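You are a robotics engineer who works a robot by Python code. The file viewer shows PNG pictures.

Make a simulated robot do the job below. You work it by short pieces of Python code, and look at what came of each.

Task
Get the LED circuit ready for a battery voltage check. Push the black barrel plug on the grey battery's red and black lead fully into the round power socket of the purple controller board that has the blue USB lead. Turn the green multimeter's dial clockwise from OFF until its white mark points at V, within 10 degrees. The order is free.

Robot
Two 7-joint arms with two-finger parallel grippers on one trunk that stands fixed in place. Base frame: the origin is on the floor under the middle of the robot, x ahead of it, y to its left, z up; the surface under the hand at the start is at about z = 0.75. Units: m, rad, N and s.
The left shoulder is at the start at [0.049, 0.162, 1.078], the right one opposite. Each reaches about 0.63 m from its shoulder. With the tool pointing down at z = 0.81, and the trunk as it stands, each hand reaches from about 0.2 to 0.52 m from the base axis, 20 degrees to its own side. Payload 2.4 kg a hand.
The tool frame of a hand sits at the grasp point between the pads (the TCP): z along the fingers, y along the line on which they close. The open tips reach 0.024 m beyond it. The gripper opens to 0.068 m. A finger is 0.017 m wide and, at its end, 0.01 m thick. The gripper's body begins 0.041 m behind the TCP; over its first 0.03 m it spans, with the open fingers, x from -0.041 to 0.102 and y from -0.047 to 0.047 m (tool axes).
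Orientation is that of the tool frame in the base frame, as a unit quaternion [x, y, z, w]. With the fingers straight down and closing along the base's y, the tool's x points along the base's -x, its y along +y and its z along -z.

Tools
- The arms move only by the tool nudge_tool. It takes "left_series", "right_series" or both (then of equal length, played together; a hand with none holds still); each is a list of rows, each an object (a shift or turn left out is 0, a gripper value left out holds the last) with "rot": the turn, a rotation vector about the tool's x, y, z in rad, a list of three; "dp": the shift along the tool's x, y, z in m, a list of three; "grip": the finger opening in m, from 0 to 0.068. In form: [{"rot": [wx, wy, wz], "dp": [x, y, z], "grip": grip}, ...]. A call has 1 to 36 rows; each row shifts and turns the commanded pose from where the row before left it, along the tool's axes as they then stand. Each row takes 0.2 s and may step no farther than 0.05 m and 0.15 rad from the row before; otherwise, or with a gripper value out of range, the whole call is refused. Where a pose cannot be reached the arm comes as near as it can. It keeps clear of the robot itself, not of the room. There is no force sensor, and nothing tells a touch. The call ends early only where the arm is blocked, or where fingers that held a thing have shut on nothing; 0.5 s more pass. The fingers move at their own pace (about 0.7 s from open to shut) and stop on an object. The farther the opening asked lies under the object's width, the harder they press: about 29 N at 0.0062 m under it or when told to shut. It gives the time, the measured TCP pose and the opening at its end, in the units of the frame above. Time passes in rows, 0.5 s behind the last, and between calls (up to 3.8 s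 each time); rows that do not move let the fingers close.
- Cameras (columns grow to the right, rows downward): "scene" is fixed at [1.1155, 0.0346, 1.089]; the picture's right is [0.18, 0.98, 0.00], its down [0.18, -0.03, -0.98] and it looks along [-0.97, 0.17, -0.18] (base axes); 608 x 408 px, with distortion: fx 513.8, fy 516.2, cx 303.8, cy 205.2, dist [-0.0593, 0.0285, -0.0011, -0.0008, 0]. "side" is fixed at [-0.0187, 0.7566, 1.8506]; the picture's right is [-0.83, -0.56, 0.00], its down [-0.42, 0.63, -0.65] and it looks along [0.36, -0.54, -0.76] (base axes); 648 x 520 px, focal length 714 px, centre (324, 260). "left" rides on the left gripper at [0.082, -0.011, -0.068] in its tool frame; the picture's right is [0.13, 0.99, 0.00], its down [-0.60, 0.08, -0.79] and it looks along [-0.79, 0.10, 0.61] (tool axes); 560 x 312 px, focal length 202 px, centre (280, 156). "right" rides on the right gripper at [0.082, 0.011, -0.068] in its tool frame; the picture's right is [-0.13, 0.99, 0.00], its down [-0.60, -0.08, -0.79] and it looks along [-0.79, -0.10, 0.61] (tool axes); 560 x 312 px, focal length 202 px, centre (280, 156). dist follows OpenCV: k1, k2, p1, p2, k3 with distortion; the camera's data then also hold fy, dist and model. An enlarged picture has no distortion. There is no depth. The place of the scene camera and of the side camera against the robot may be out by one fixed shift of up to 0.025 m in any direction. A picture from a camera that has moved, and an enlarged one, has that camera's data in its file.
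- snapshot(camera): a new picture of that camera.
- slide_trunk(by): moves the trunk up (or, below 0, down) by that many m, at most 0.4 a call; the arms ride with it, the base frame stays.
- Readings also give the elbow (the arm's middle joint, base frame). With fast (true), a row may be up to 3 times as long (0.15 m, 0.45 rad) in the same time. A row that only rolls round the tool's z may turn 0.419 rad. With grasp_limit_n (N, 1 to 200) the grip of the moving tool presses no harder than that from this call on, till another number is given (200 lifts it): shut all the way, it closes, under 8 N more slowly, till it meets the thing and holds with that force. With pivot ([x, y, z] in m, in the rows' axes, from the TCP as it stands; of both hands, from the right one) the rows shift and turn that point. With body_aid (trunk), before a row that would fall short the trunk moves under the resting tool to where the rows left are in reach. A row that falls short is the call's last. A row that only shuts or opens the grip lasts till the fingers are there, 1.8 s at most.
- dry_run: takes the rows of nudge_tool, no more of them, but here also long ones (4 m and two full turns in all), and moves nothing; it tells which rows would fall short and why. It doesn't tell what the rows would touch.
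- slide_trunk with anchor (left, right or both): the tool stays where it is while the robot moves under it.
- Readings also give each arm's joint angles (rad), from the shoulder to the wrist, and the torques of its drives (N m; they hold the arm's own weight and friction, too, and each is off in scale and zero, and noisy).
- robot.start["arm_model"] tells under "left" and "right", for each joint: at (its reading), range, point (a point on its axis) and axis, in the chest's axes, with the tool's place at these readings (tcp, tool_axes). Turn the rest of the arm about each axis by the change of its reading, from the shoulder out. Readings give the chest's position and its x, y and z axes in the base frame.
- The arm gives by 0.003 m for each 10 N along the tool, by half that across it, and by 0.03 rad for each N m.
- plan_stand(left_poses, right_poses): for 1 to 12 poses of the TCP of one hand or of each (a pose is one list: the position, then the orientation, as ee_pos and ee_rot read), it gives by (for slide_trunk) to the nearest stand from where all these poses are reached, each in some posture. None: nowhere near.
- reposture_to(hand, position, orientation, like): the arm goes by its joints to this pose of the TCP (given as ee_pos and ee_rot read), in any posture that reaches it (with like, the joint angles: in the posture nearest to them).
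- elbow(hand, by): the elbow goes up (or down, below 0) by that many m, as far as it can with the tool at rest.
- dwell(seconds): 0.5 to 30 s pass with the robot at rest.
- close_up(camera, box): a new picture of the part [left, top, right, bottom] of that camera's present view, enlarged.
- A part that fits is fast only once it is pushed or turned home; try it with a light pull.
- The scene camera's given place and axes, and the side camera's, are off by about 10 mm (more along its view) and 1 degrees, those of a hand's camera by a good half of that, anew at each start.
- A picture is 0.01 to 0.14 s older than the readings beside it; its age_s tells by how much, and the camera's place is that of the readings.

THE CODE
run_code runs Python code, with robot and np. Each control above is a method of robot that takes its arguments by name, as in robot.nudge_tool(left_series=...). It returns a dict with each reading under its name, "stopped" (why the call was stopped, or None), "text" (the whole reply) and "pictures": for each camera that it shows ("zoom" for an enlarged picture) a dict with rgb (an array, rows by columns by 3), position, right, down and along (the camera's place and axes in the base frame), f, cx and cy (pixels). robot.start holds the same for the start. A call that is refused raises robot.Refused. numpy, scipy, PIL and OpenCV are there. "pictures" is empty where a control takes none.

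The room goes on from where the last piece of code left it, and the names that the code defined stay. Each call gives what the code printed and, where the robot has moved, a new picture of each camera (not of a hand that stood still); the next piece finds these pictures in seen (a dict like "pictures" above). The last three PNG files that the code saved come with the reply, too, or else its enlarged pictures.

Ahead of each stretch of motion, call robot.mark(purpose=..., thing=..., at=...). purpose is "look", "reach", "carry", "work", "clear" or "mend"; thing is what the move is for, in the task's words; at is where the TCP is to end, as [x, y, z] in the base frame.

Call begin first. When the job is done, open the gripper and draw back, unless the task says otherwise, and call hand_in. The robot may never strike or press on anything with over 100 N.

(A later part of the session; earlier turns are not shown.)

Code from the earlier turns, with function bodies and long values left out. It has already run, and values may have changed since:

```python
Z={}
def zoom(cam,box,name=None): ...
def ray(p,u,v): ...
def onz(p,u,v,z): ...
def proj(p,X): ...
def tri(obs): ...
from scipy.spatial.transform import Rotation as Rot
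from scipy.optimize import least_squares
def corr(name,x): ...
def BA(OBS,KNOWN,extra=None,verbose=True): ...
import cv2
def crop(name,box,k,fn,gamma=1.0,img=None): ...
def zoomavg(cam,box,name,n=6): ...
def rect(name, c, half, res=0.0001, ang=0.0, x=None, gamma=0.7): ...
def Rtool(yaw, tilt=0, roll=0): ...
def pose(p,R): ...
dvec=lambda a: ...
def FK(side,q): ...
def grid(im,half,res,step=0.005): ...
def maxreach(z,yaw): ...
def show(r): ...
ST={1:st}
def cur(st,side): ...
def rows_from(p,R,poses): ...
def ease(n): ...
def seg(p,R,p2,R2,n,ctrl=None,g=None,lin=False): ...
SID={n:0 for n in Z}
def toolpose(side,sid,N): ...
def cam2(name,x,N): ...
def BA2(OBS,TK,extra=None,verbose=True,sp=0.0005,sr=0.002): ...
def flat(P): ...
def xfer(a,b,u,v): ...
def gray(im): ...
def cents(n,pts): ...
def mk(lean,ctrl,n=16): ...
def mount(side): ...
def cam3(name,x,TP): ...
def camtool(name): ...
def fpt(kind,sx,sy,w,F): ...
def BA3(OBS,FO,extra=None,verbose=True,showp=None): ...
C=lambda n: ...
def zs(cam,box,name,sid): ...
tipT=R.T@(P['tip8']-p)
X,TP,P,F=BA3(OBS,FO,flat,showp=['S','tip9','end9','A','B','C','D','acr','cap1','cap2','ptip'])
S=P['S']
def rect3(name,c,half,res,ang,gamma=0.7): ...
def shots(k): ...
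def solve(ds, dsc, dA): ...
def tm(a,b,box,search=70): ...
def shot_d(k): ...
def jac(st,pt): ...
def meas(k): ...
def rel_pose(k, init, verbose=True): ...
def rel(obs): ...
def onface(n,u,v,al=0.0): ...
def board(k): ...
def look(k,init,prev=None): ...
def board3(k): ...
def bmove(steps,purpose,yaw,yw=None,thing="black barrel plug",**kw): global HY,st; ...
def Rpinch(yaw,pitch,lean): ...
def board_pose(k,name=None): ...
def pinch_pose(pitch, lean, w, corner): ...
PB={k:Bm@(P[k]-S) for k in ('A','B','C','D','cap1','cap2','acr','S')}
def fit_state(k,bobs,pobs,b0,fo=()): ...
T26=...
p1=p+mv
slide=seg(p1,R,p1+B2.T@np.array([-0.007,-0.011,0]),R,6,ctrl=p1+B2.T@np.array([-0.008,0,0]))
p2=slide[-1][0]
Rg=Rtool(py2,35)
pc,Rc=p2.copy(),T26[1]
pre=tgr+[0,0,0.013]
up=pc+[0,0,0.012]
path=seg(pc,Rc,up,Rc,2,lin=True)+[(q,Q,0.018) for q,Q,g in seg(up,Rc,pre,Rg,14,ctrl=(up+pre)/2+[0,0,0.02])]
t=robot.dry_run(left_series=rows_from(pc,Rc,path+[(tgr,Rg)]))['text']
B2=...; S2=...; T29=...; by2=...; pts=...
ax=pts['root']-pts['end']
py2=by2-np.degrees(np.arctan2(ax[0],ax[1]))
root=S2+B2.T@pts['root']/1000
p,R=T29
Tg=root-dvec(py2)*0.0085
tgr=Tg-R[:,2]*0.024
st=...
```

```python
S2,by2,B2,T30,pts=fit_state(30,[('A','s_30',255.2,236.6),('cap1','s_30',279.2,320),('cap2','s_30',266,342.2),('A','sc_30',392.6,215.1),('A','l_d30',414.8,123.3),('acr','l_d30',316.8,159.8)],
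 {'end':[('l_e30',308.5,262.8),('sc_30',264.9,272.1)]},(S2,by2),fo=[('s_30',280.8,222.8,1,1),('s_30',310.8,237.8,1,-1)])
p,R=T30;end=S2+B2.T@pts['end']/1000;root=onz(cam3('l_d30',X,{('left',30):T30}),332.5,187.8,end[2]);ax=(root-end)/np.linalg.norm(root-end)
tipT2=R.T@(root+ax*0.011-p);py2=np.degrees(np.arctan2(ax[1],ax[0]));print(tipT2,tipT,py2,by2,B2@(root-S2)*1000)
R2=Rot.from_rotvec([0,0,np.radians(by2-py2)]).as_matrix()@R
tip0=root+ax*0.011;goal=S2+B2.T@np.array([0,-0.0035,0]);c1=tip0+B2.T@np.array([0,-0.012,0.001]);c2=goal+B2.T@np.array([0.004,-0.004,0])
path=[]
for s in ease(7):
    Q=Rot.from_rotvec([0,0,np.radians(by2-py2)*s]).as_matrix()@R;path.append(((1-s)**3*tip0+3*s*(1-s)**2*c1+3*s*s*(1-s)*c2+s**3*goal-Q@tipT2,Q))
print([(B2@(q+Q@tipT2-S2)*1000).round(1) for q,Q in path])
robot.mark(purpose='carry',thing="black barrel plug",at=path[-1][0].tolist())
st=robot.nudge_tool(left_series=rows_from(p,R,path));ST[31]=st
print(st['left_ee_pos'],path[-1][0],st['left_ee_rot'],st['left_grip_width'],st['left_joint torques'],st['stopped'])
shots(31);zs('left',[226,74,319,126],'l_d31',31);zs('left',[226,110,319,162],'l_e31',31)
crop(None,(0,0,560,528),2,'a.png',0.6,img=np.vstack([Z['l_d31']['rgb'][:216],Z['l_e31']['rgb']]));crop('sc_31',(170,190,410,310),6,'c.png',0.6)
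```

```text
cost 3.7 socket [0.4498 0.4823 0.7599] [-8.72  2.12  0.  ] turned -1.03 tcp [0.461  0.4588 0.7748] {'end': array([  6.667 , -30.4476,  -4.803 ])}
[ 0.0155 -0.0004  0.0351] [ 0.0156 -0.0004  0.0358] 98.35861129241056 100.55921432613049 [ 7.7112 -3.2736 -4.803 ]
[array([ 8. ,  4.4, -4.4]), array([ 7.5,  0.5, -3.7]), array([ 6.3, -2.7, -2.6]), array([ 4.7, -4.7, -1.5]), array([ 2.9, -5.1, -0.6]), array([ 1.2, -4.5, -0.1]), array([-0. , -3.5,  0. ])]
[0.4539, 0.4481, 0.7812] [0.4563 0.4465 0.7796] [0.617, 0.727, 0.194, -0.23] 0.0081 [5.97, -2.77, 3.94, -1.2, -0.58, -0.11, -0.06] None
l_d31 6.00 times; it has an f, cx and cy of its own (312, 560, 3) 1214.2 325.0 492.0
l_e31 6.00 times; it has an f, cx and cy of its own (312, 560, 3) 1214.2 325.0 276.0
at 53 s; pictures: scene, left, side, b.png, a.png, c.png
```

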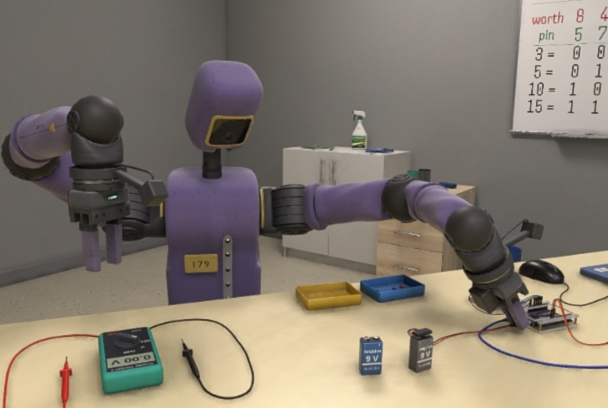

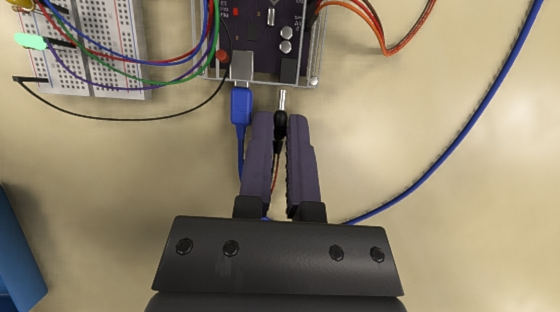

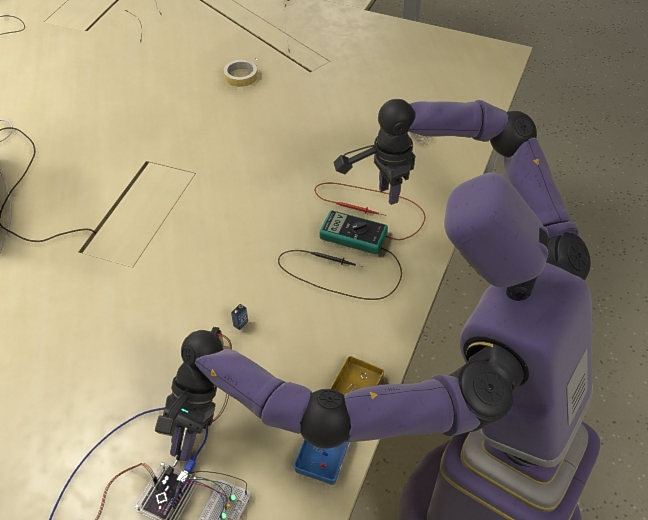

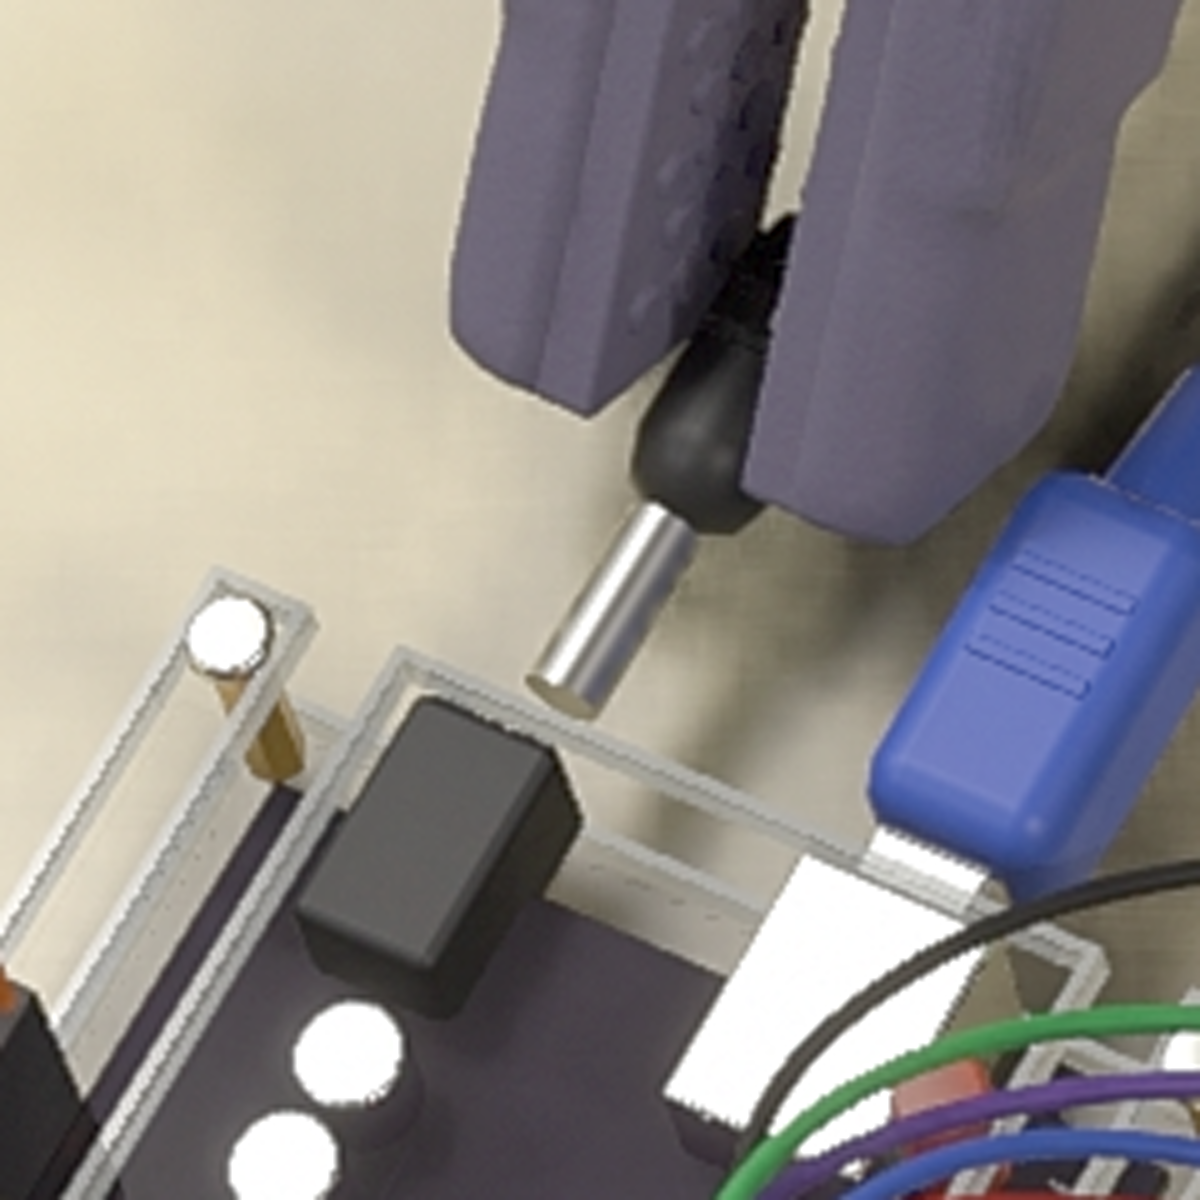

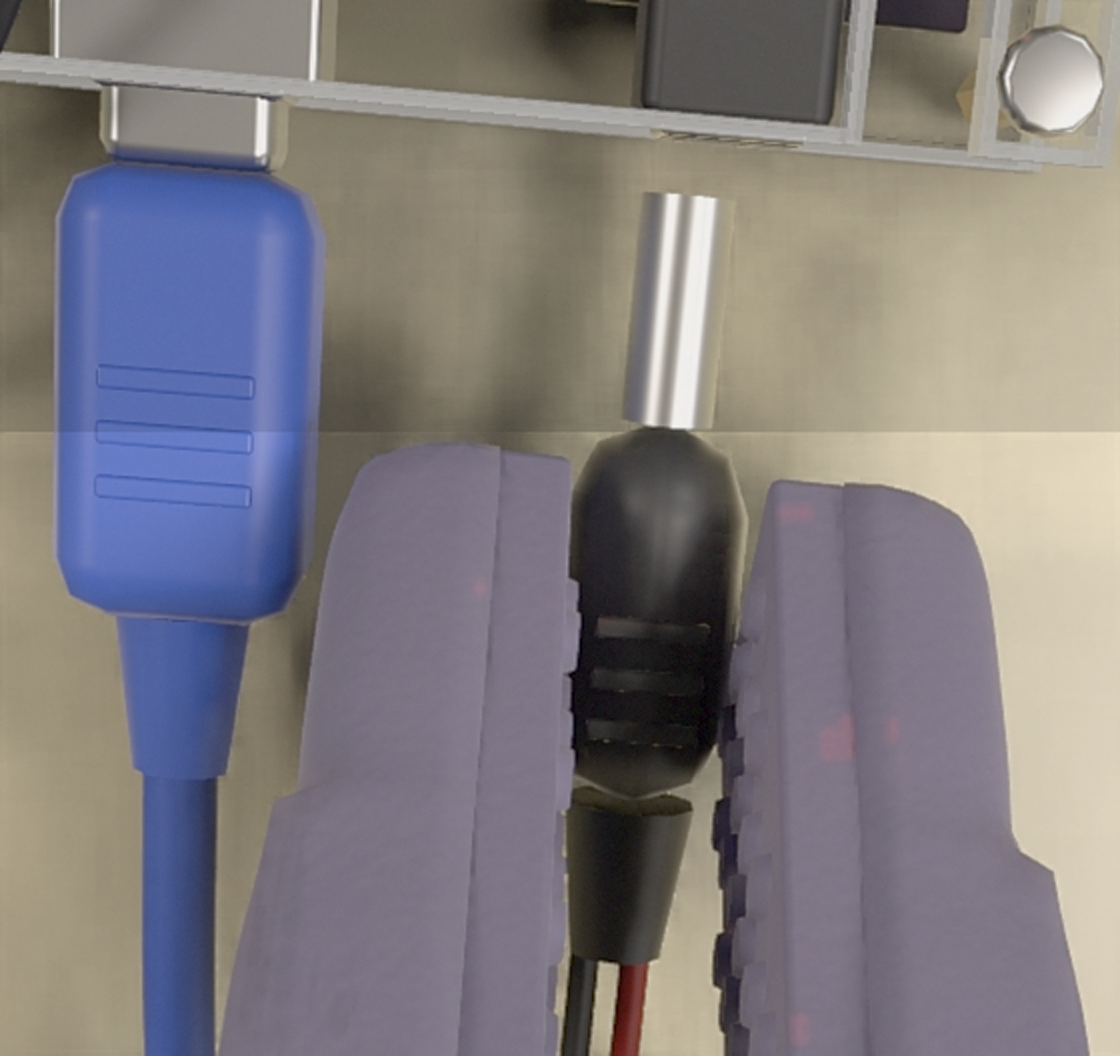

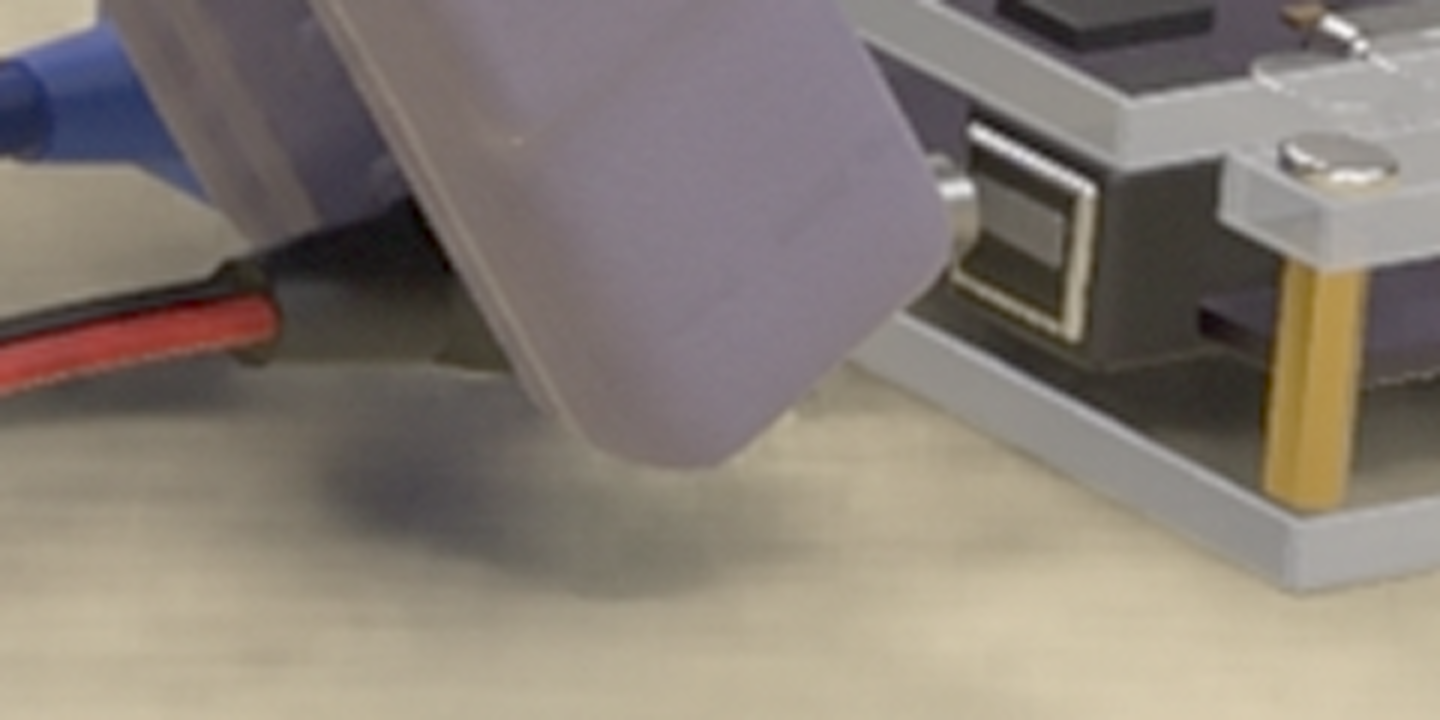

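```python
S2,by2,B2,T31,pts=fit_state(31,[('A','s_31',255.2,236.6),('cap1','s_31',279.2,320),('cap2','s_31',266,342.2),('A','sc_31',392.6,215.2),('S','sc_31',339.6,228.7),('acr','sc_31',357.1,206.2),('A','l_d31',527.3,39.8),('acr','l_d31',430.8,71.3)],
 {'tip':[('l_d31',344.8,97.5),('s_31',322,248.8),('sc_31',325.9,224.2)],'end':[('l_e31',307,262.5),('sc_31',210.1,241.7)]},(S2,by2),fo=[('s_31',327,193.4,1,1),('s_31',358,207.6,1,-1)])
p31,R31=T31;S31,by31,B31=S2.copy(),by2,B2.copy();TP[('left',31)]=T31
tipT2=R31.T@(S2+B2.T@pts['tip']/1000-p31);endT2=R31.T@(S2+B2.T@pts['end']/1000-p31);print(tipT2,endT2)
PB['usb']=B31@(onz(C('l_d31'),87.5,218,S[2]+0.0055)-S31)
def patch(c,Xw,half,Bx):
    n=int(2*half/0.0001);jj,ii=np.meshgrid(np.arange(n),np.arange(n));W=Xw+((jj-n/2)*1e-4)[...,None]*Bx[0]-((ii-n/2)*1e-4)[...,None]*Bx[1]
    uv=proj(c,W.reshape(-1,3)).reshape(n,n,2).astype(np.float32);return cv2.remap(c['rgb'],uv[...,0],uv[...,1],cv2.INTER_LINEAR,borderMode=cv2.BORDER_REPLICATE).astype(np.float32)
def shots2(k):
    for cam,box,n in (('left',[226,74,319,126],'l_d%d'),('left',[216,92,309,144],'l_u%d'),('left',[236,20,329,72],'l_c%d'),('left',[226,110,319,162],'l_e%d'),('scene',[475,285,576,353],'sc_%d'),('side',[120,425,228,511],'s_%d')):
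        Z[n%k]=robot.close_up(camera=cam,box=box)['pictures']['zoom'];SID[n%k]=k
    crop(None,(0,0,560,528),1.5,'a.png',0.6,img=np.vstack([Z['l_d%d'%k]['rgb'][:216],Z['l_e%d'%k]['rgb']]));crop('sc_%d'%k,(190,170,490,320),3.5,'c.png',0.6)
def track(k,init):
    W=lambda f:S31+B31.T@PB[f]
    fixed=[]  # (picture, kind, reference point, observed uv)
    for n,box,kind,Xr in (('s',(242,224,268,250),'b',W('A')),('s',(252,306,294,356),'b',(W('cap1')+W('cap2'))/2),('s',(205,400,285,470),'b',onz(C('s_31'),245,435,0.7585)),('sc',(378,208,420,292),'b',W('A')-[0,0,0.008]),
                          ('s',(296,140,345,198),'h',p31+R31@fpt('c',1,1,0.008,F)),('sc',(198,230,236,254),'h',p31+R31@endT2)):
        try: s_,q=tm(n+'_31',n+'_%d'%k,box,62)
        except Exception: continue
        if q>0.75: fixed.append((n+'_31',kind,Xr,proj(C(n+'_31'),Xr)+s_,q))
    rp=Rot.from_matrix(cur(ST[k],'left')[1]@R31.T).as_rotvec()
    def un(x):
        yaw=by31+x[8];Bx=np.stack([dvec(yaw-90),dvec(yaw),[0,0,1]]);Sx=S31+B31.T@np.r_[x[6:8],x[9]]/1000
        R=Rot.from_rotvec(x[3:6]/1000).as_matrix()@R31;return Sx,Bx,{('left',k):(Sx+Bx.T@x[:3]/1000-R@tipT2,R)}
    def res(x,ob):
        Sx,Bx,T=un(x);p,R=T[('left',k)];r=[(x[3:6]-rp*1000)/2.5]
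        for n,kind,Xr,uv,q in fixed: r.append((proj(C(n),Sx+Bx.T@B31@(Xr-S31) if kind=='b' else p+R@R31.T@(Xr-p31))-uv)/0.5)
        for f,b,uv,q in ob: r.append((proj(cam3(b,X,T),Sx+Bx.T@PB[f])-uv)/0.5)
        return np.concatenate(r)
    x=least_squares(res,np.r_[init,rp*1000,0,0,0,0],args=([],)).x
    for it in range(2):
        Sx,Bx,T=un(x);ob=[]
        for f,a,b in (('A','l_d31','l_d%d'),('acr','l_d31','l_d%d'),('cap1','l_c31','l_c%d'),('cap2','l_c31','l_c%d'),('usb','l_d31','l_u%d')):
            c=cam3(b%k,X,T);Xw=Sx+Bx.T@PB[f]
            m=cv2.matchTemplate(patch(c,Xw,0.0042+(0.0015 if f=='usb' else 0),Bx),patch(C(a),W(f),0.0027+(0.0015 if f=='usb' else 0),B31),cv2.TM_CCOEFF_NORMED);_,mx,_,(u,v)=cv2.minMaxLoc(m[1:-1,1:-1]);u+=1;v+=1
            sp=lambda a,b,c:0.5*(a-c)/(a-2*b+c);o=(m.shape[0]-1)/2
            if mx>0.7: ob.append((f,b%k,proj(c,Xw+(u+sp(*m[v,u-1:u+2])-o)*1e-4*Bx[0]-(v+sp(*m[v-1:v+2,u])-o)*1e-4*Bx[1]),mx))
        s=least_squares(res,x,args=(ob,),loss='soft_l1');x=s.x
    print(k,'TIP',x[:3].round(2),'hand yaw-board yaw',round(np.degrees(x[5]/1000)-x[8],2),'BOARD moved',x[[6,7,9]].round(2),'turn',round(x[8],2),'cost',round(s.cost,1),[f[4] for f in fixed],[round(o[3],2) for o in ob])
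    return x
def bm(steps,purpose,yaw=0,thing="black barrel plug",**kw):
    global st
    Bx=np.stack([dvec(by31+yaw-90),dvec(by31+yaw),[0,0,1]])
    p,_=cur(st,'left');robot.mark(purpose=purpose,thing=thing,at=(p+Bx.T@np.sum(steps,0)/1000).tolist())
    st=robot.nudge_tool(left_series=[{'dp':(R31.T@Bx.T@np.array(s)/1000).tolist()} for s in steps],**kw)
    print(st['left_ee_pos'],st['left_ee_rot'],st['left_grip_width'],st['left_joint torques'],st['stopped'])
```

```text
cost 6.4 socket [0.4498 0.4823 0.7599] [-8.77  2.1   0.  ] turned -1.26 tcp [0.4542 0.4472 0.7813] {'tip': array([-1.6257, -2.8381,  1.0598]), 'end': array([ -1.9346, -40.7589,   1.2462])}
[ 0.0149 -0.0002  0.0353] [-0.0161  0.0001  0.0134]
at 53 s; pictures: none, as the robot has not moved
```

```python
bm([[0.7,0.7,-0.7],[0.55,1.4,-0.5],[0,2.2,0],[0,2.0,0]],'work');ST[32]=st
shots2(32);x=track(32,[0,3.3,0])
```

```text
[0.4551, 0.452, 0.7796] [0.617, 0.727, 0.194, -0.23] 0.0081 [5.76, -2.41, 3.91, -1.16, -0.57, -0.07, -0.06] None
32 TIP [0.86 2.57 0.14] hand yaw-board yaw -0.07 BOARD moved [ 0.04  0.04 -0.02] turn 0.06 cost 4.4 [0.999, 1.0, 1.0, 0.997, 0.99, 0.868] [0.97, 0.82, 0.96, 0.95, 0.76]
at 54 s; pictures: scene, left, side, a.png, c.png
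```

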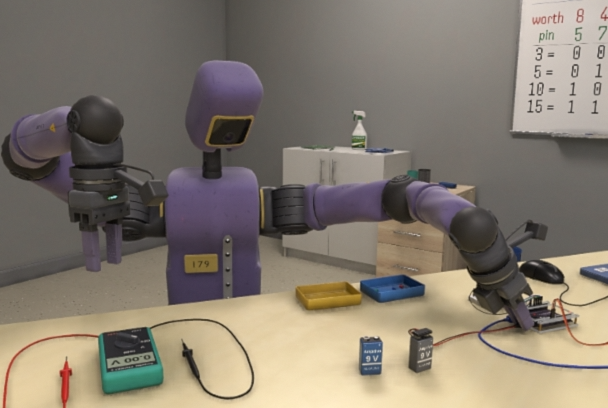

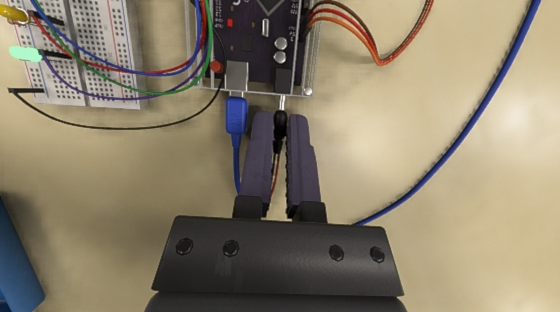

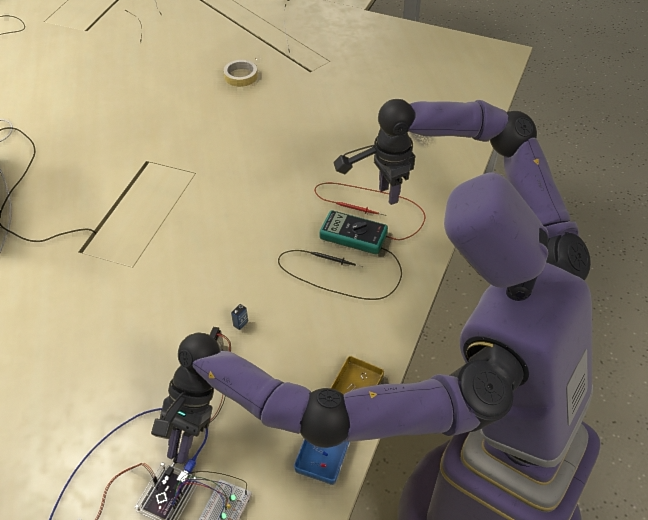

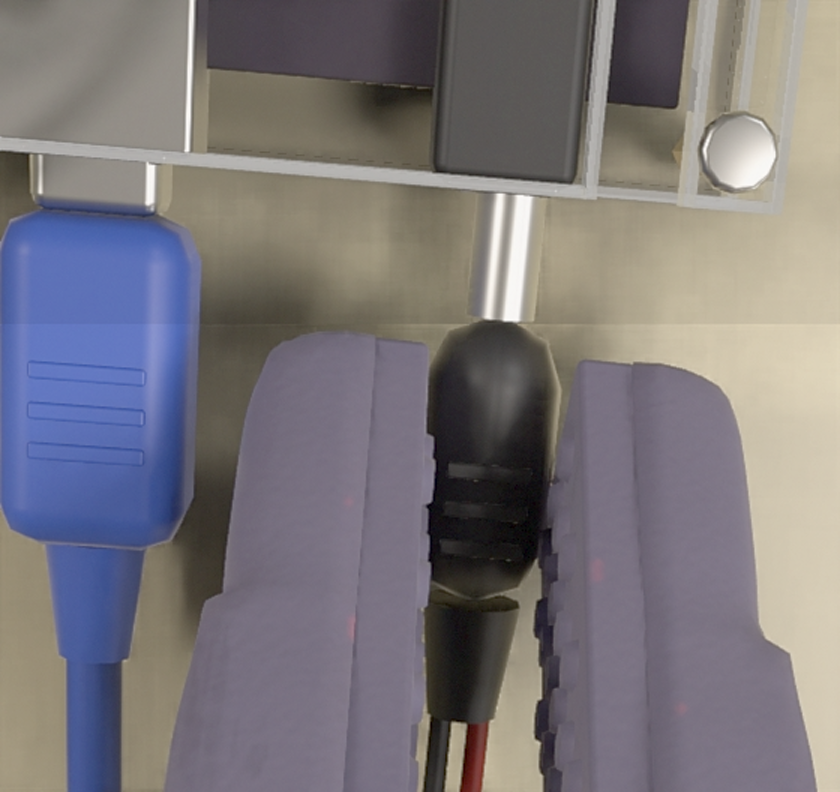

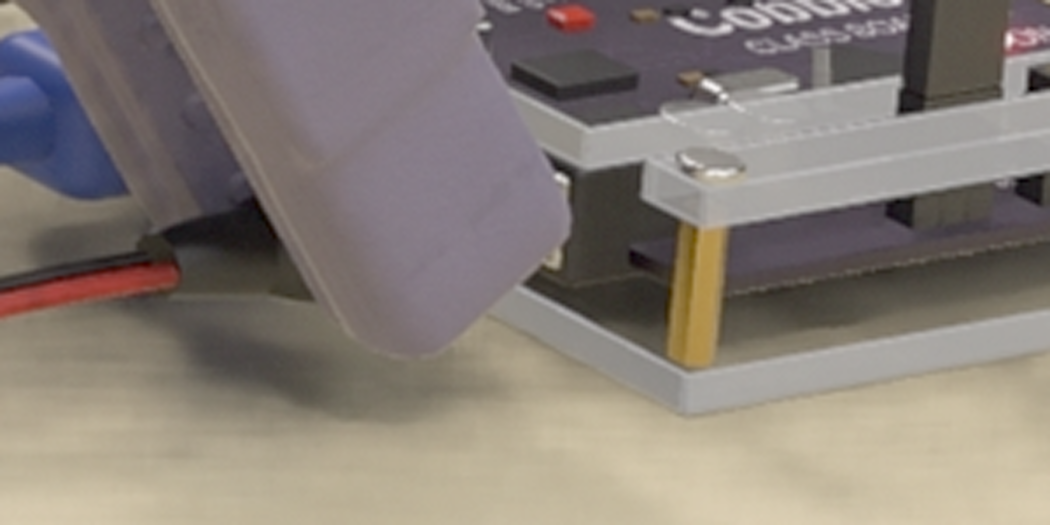

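```python
bm([[-0.3,1.1,0],[-0.25,1.1,-0.1],[0,0.9,-0.3],[0,0.7,-0.3]],'work');ST[33]=st
shots2(33);x=track(33,[0.3,5.9,-0.6])
```

```text
[0.4531, 0.4575, 0.7786] [0.617, 0.727, 0.194, -0.23] 0.0081 [5.65, -1.66, 3.67, -1.14, -0.57, -0.11, -0.05] None
33 TIP [ 0.06  5.92 -0.65] hand yaw-board yaw -0.1 BOARD moved [-0.23  1.02  0.  ] turn 0.09 cost 6.0 [0.979, 0.995, 0.995, 0.989, 0.986, 0.87] [0.95, 0.79, 0.96, 0.94]
at 55 s; pictures: scene, left, side, a.png, c.png
```

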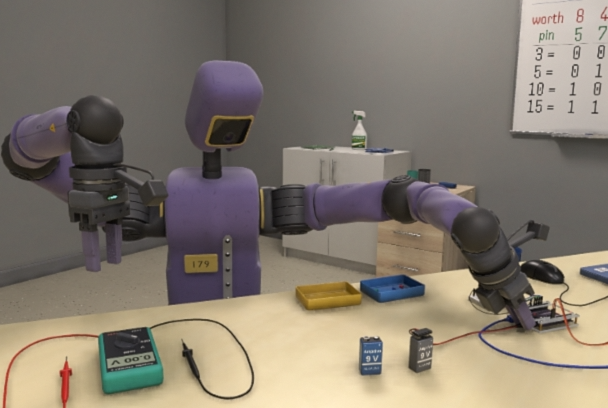

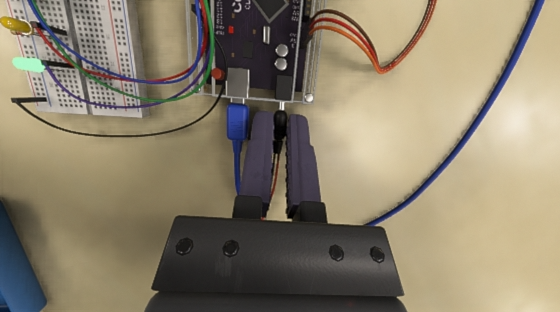

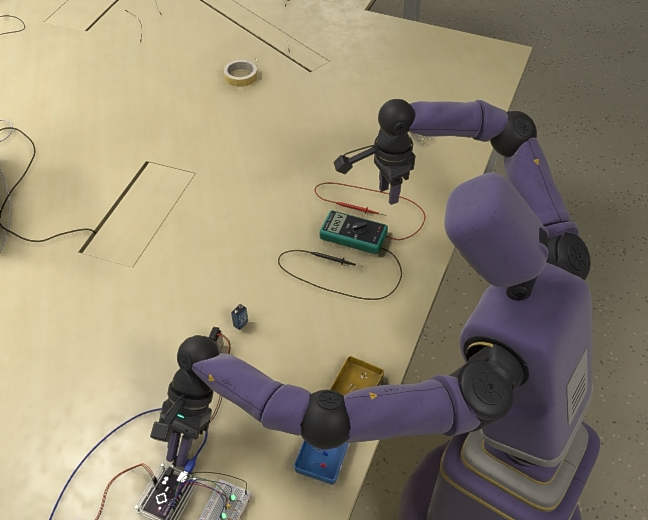

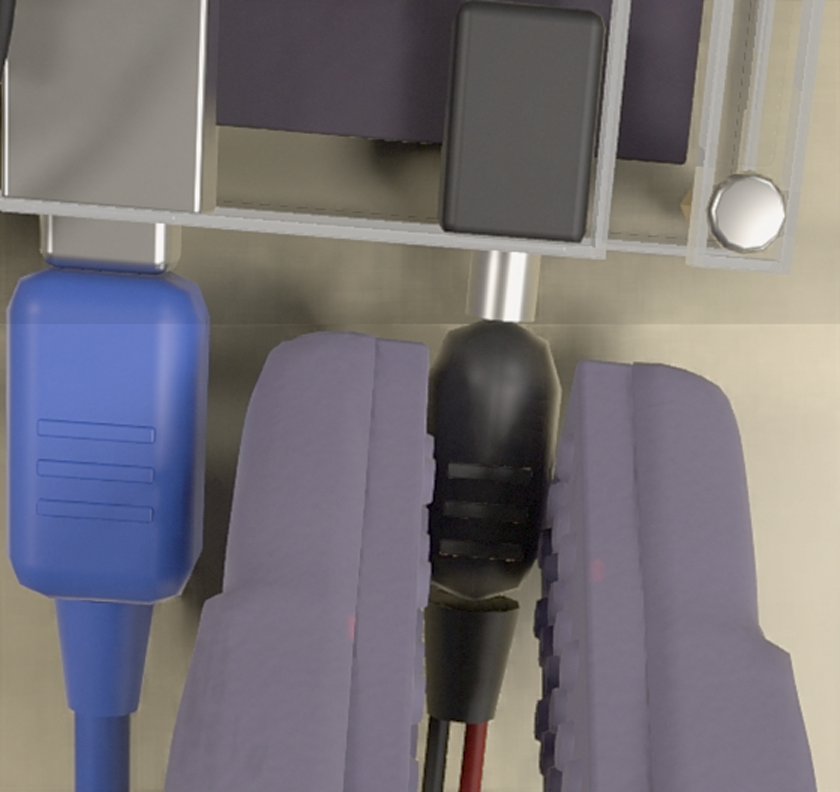

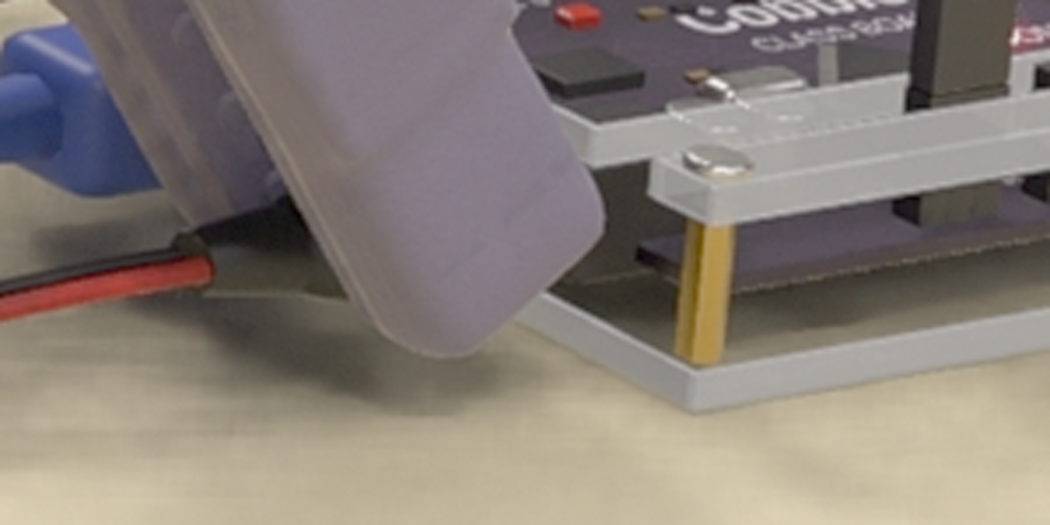

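```python
bm([[0,0.6,-0.15],[0,0.55,-0.15],[0,0.55,-0.15]],'work');ST[34]=st
shots2(34);x=track(34,[0.1,5.9,-0.8])
```

```text
[0.4529, 0.458, 0.7786] [0.617, 0.727, 0.194, -0.23] 0.0081 [5.69, -1.54, 3.63, -1.05, -0.59, -0.11, -0.04] None
34 TIP [ 0.11  5.92 -0.69] hand yaw-board yaw -0.14 BOARD moved [-0.38  1.61  0.01] turn 0.14 cost 6.0 [0.986, 0.997, 0.989, 0.988, 0.982, 0.873] [0.95, 0.78, 0.96, 0.94]
at 56 s; pictures: scene, side, a.png, c.png
```

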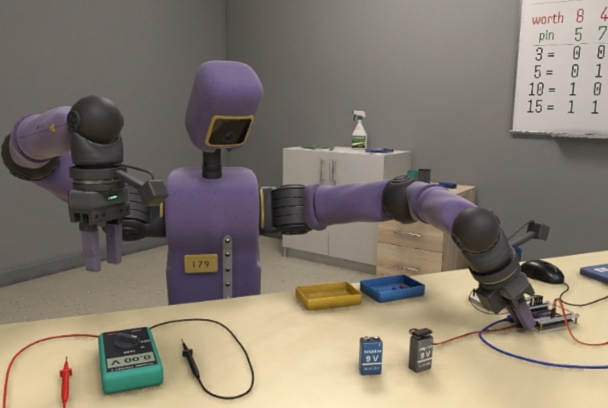

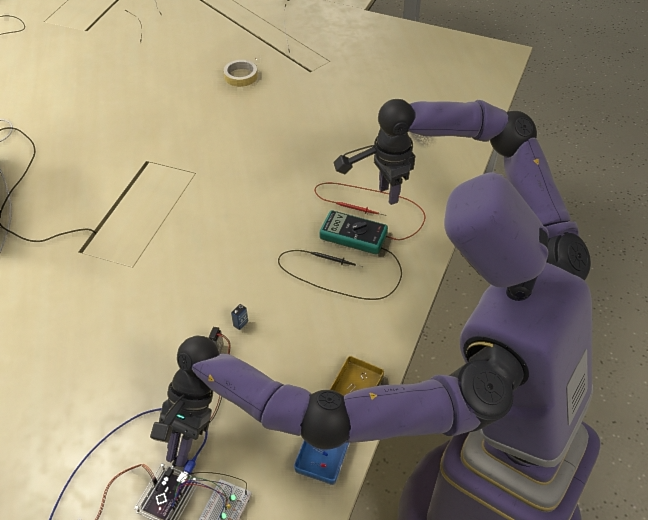

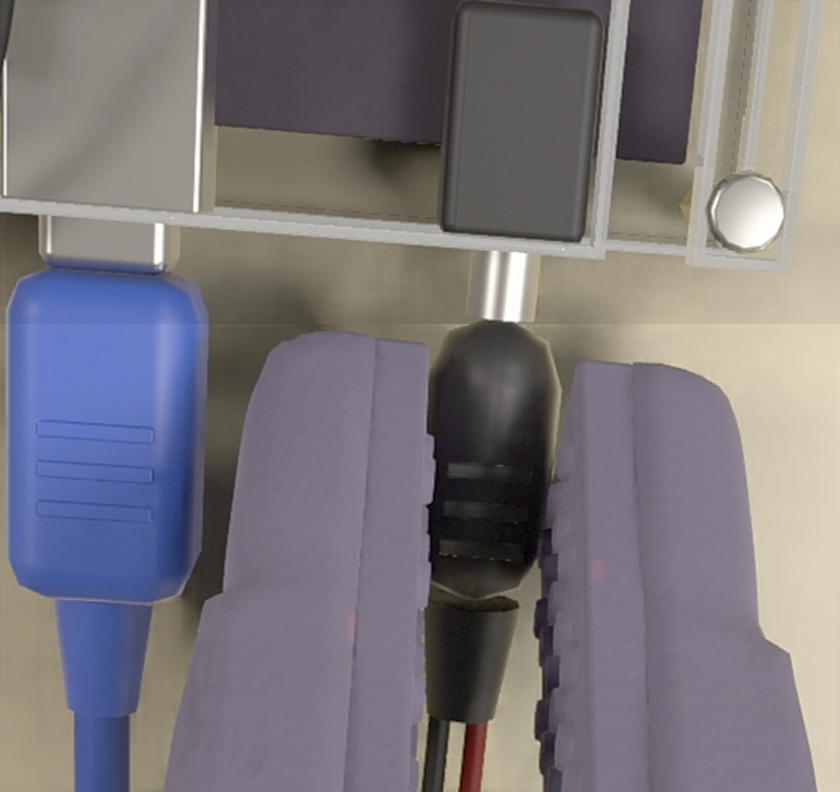

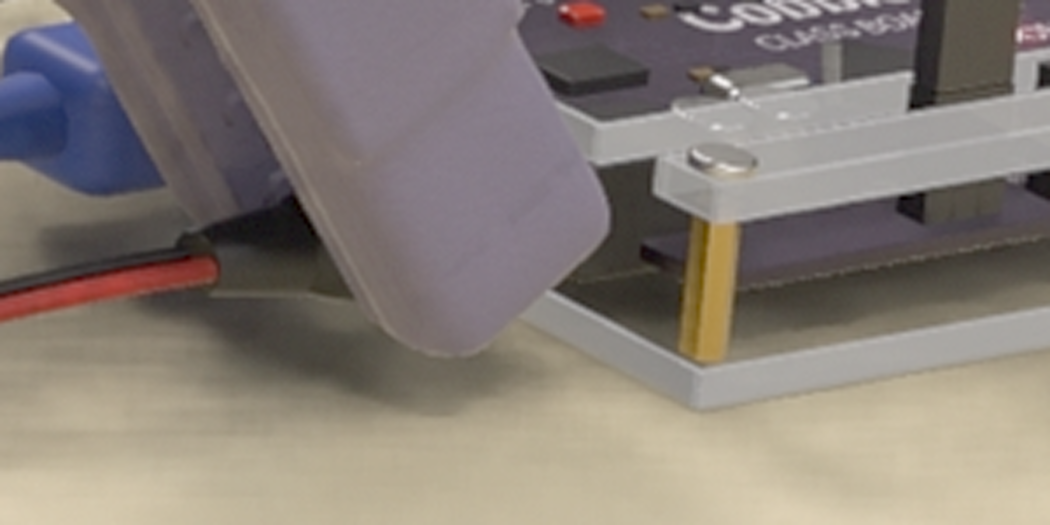

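```python
bm([[0,0.55,-0.17],[0,0.55,-0.17],[0,0.5,-0.16]],'work');ST[35]=st
shots2(35);x=track(35,[0.1,5.9,-0.8])
```

```text
[0.453, 0.4585, 0.7785] [0.617, 0.727, 0.194, -0.23] 0.0081 [5.9, -1.41, 3.45, -0.81, -0.61, -0.2, -0.07] None
35 TIP [ 0.49  5.92 -1.3 ] hand yaw-board yaw -0.67 BOARD moved [-0.65  3.7   0.05] turn 0.69 cost 8.0 [0.969, 0.989, 0.99, 0.986, 0.972, 0.914] [0.95, 0.79, 0.96, 0.95]
at 57 s; pictures: scene, side, a.png, c.png
```

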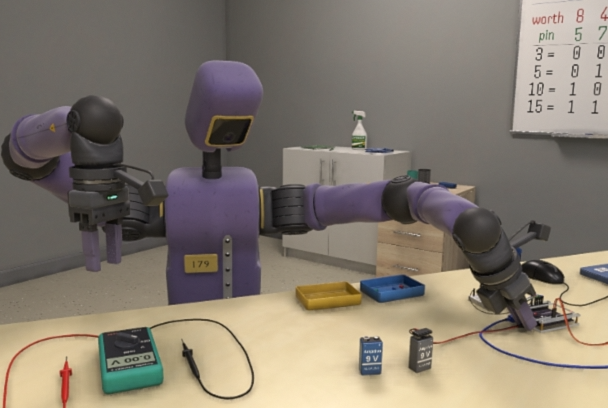

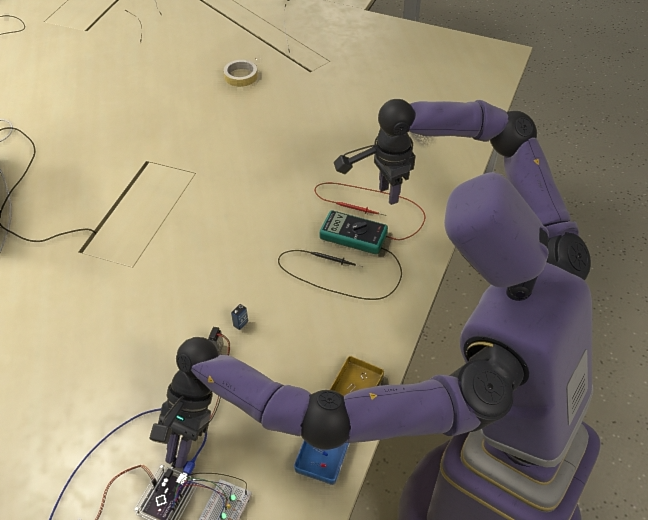

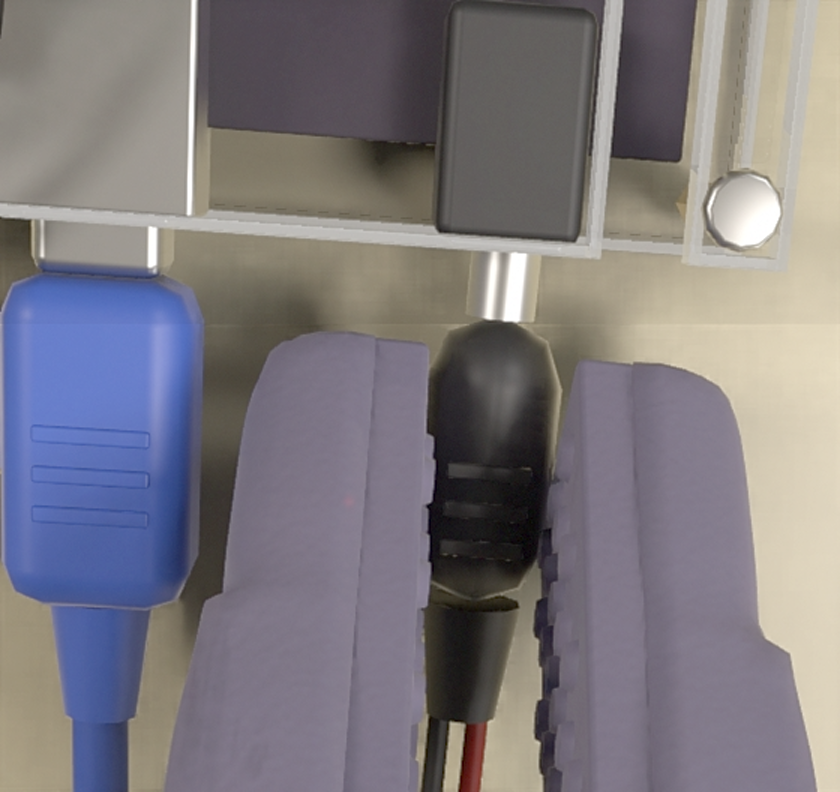

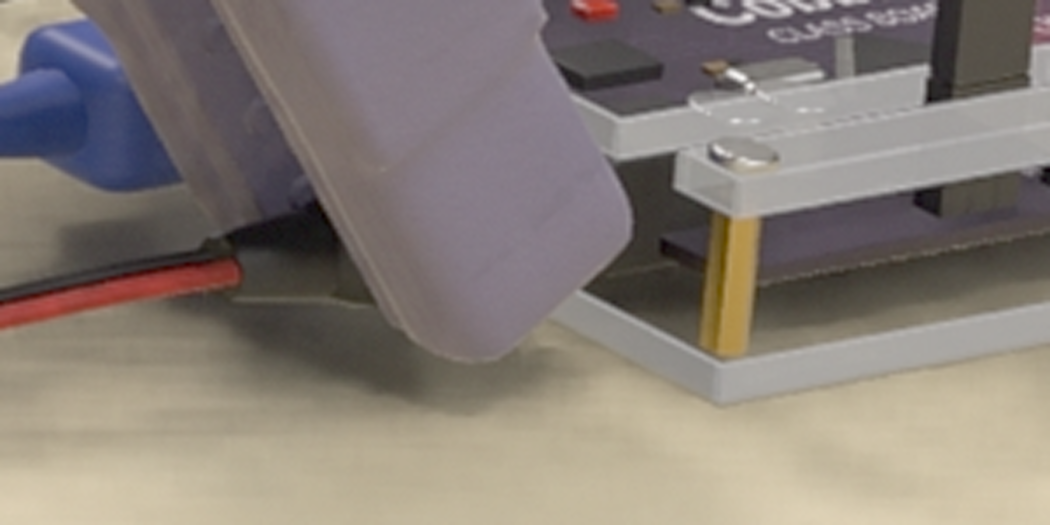

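```python
bm([[0,0,0.7],[0,0,0.6]],'work',grasp_limit_n=4);ST[36]=st
shots2(36);x=track(36,[0.4,5.9,-0.3])
```

```text
[0.4534, 0.4603, 0.7797] [0.614, 0.73, 0.192, -0.232] 0.0082 [6.27, -1.66, 3.72, -0.7, -0.66, -0.1, -0.02] None
36 TIP [ 0.42  5.89 -0.55] hand yaw-board yaw -0.36 BOARD moved [-0.75  4.44  0.08] turn 0.97 cost 7.4 [0.97, 0.996, 0.99, 0.985, 0.981, 0.895] [0.96, 0.77, 0.95, 0.95]
at 57 s; pictures: scene, side, a.png, c.png
```

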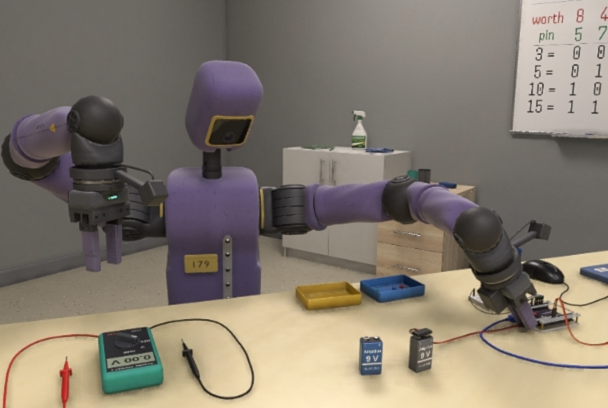

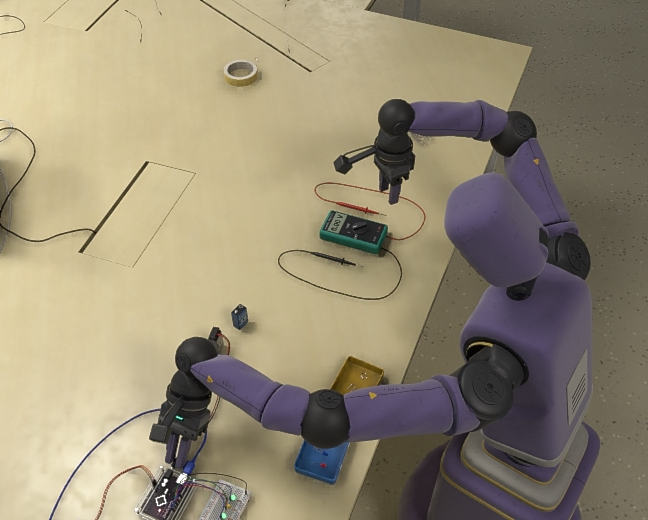

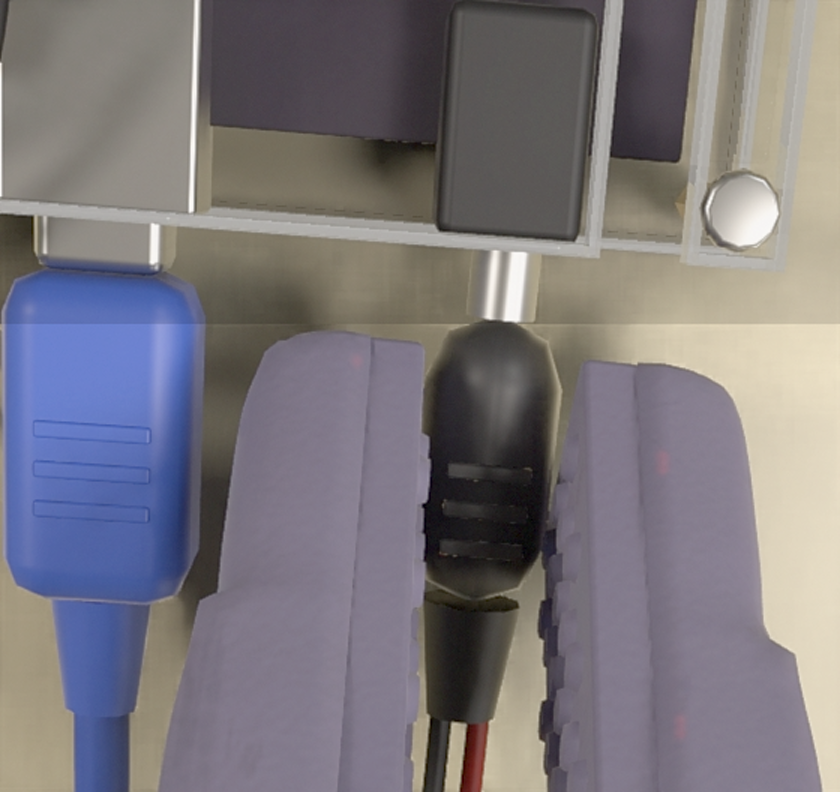

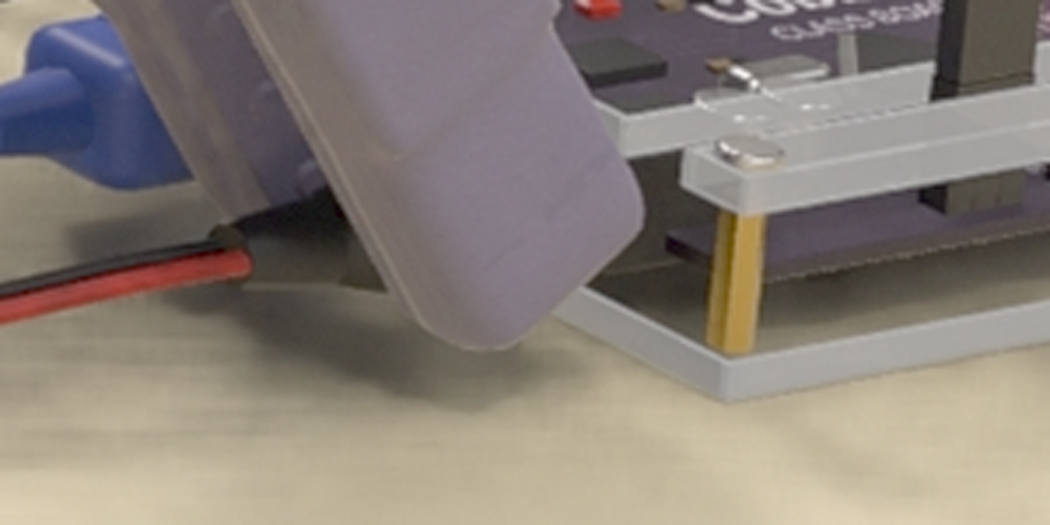

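```python
robot.mark(purpose='clear',thing="black barrel plug",at=st['left_ee_pos'])
st=robot.nudge_tool(left_series=[{'grip':0.012}]);ST[37]=st
print(st['time_s'],st['left_ee_pos'],st['left_ee_rot'],st['left_grip_width'],st['left_joint torques'],st['stopped'])
shots2(37)
st=robot.dwell(seconds=1.0);ST[38]=st;print(st['time_s'],st['left_grip_width'])
shots2(38)
crop(None,(0,0,1120,528),1.4,'a.png',0.6,img=np.hstack([np.vstack([Z['l_d%d'%k]['rgb'][:216],Z['l_e%d'%k]['rgb']]) for k in (37,38)]))
crop(None,(0,0,300,300),3.5,'c.png',0.6,img=np.vstack([Z['sc_%d'%k]['rgb'][170:320,190:490] for k in (37,38)]))
```

```text
58.7 [0.4528, 0.4593, 0.7796] [0.614, 0.73, 0.194, -0.23] 0.0121 [6.35, -1.84, 3.58, -0.73, -0.62, -0.13, -0.02] None
59.7 0.0121
at 60 s; pictures: scene, left, side, a.png, c.png
```

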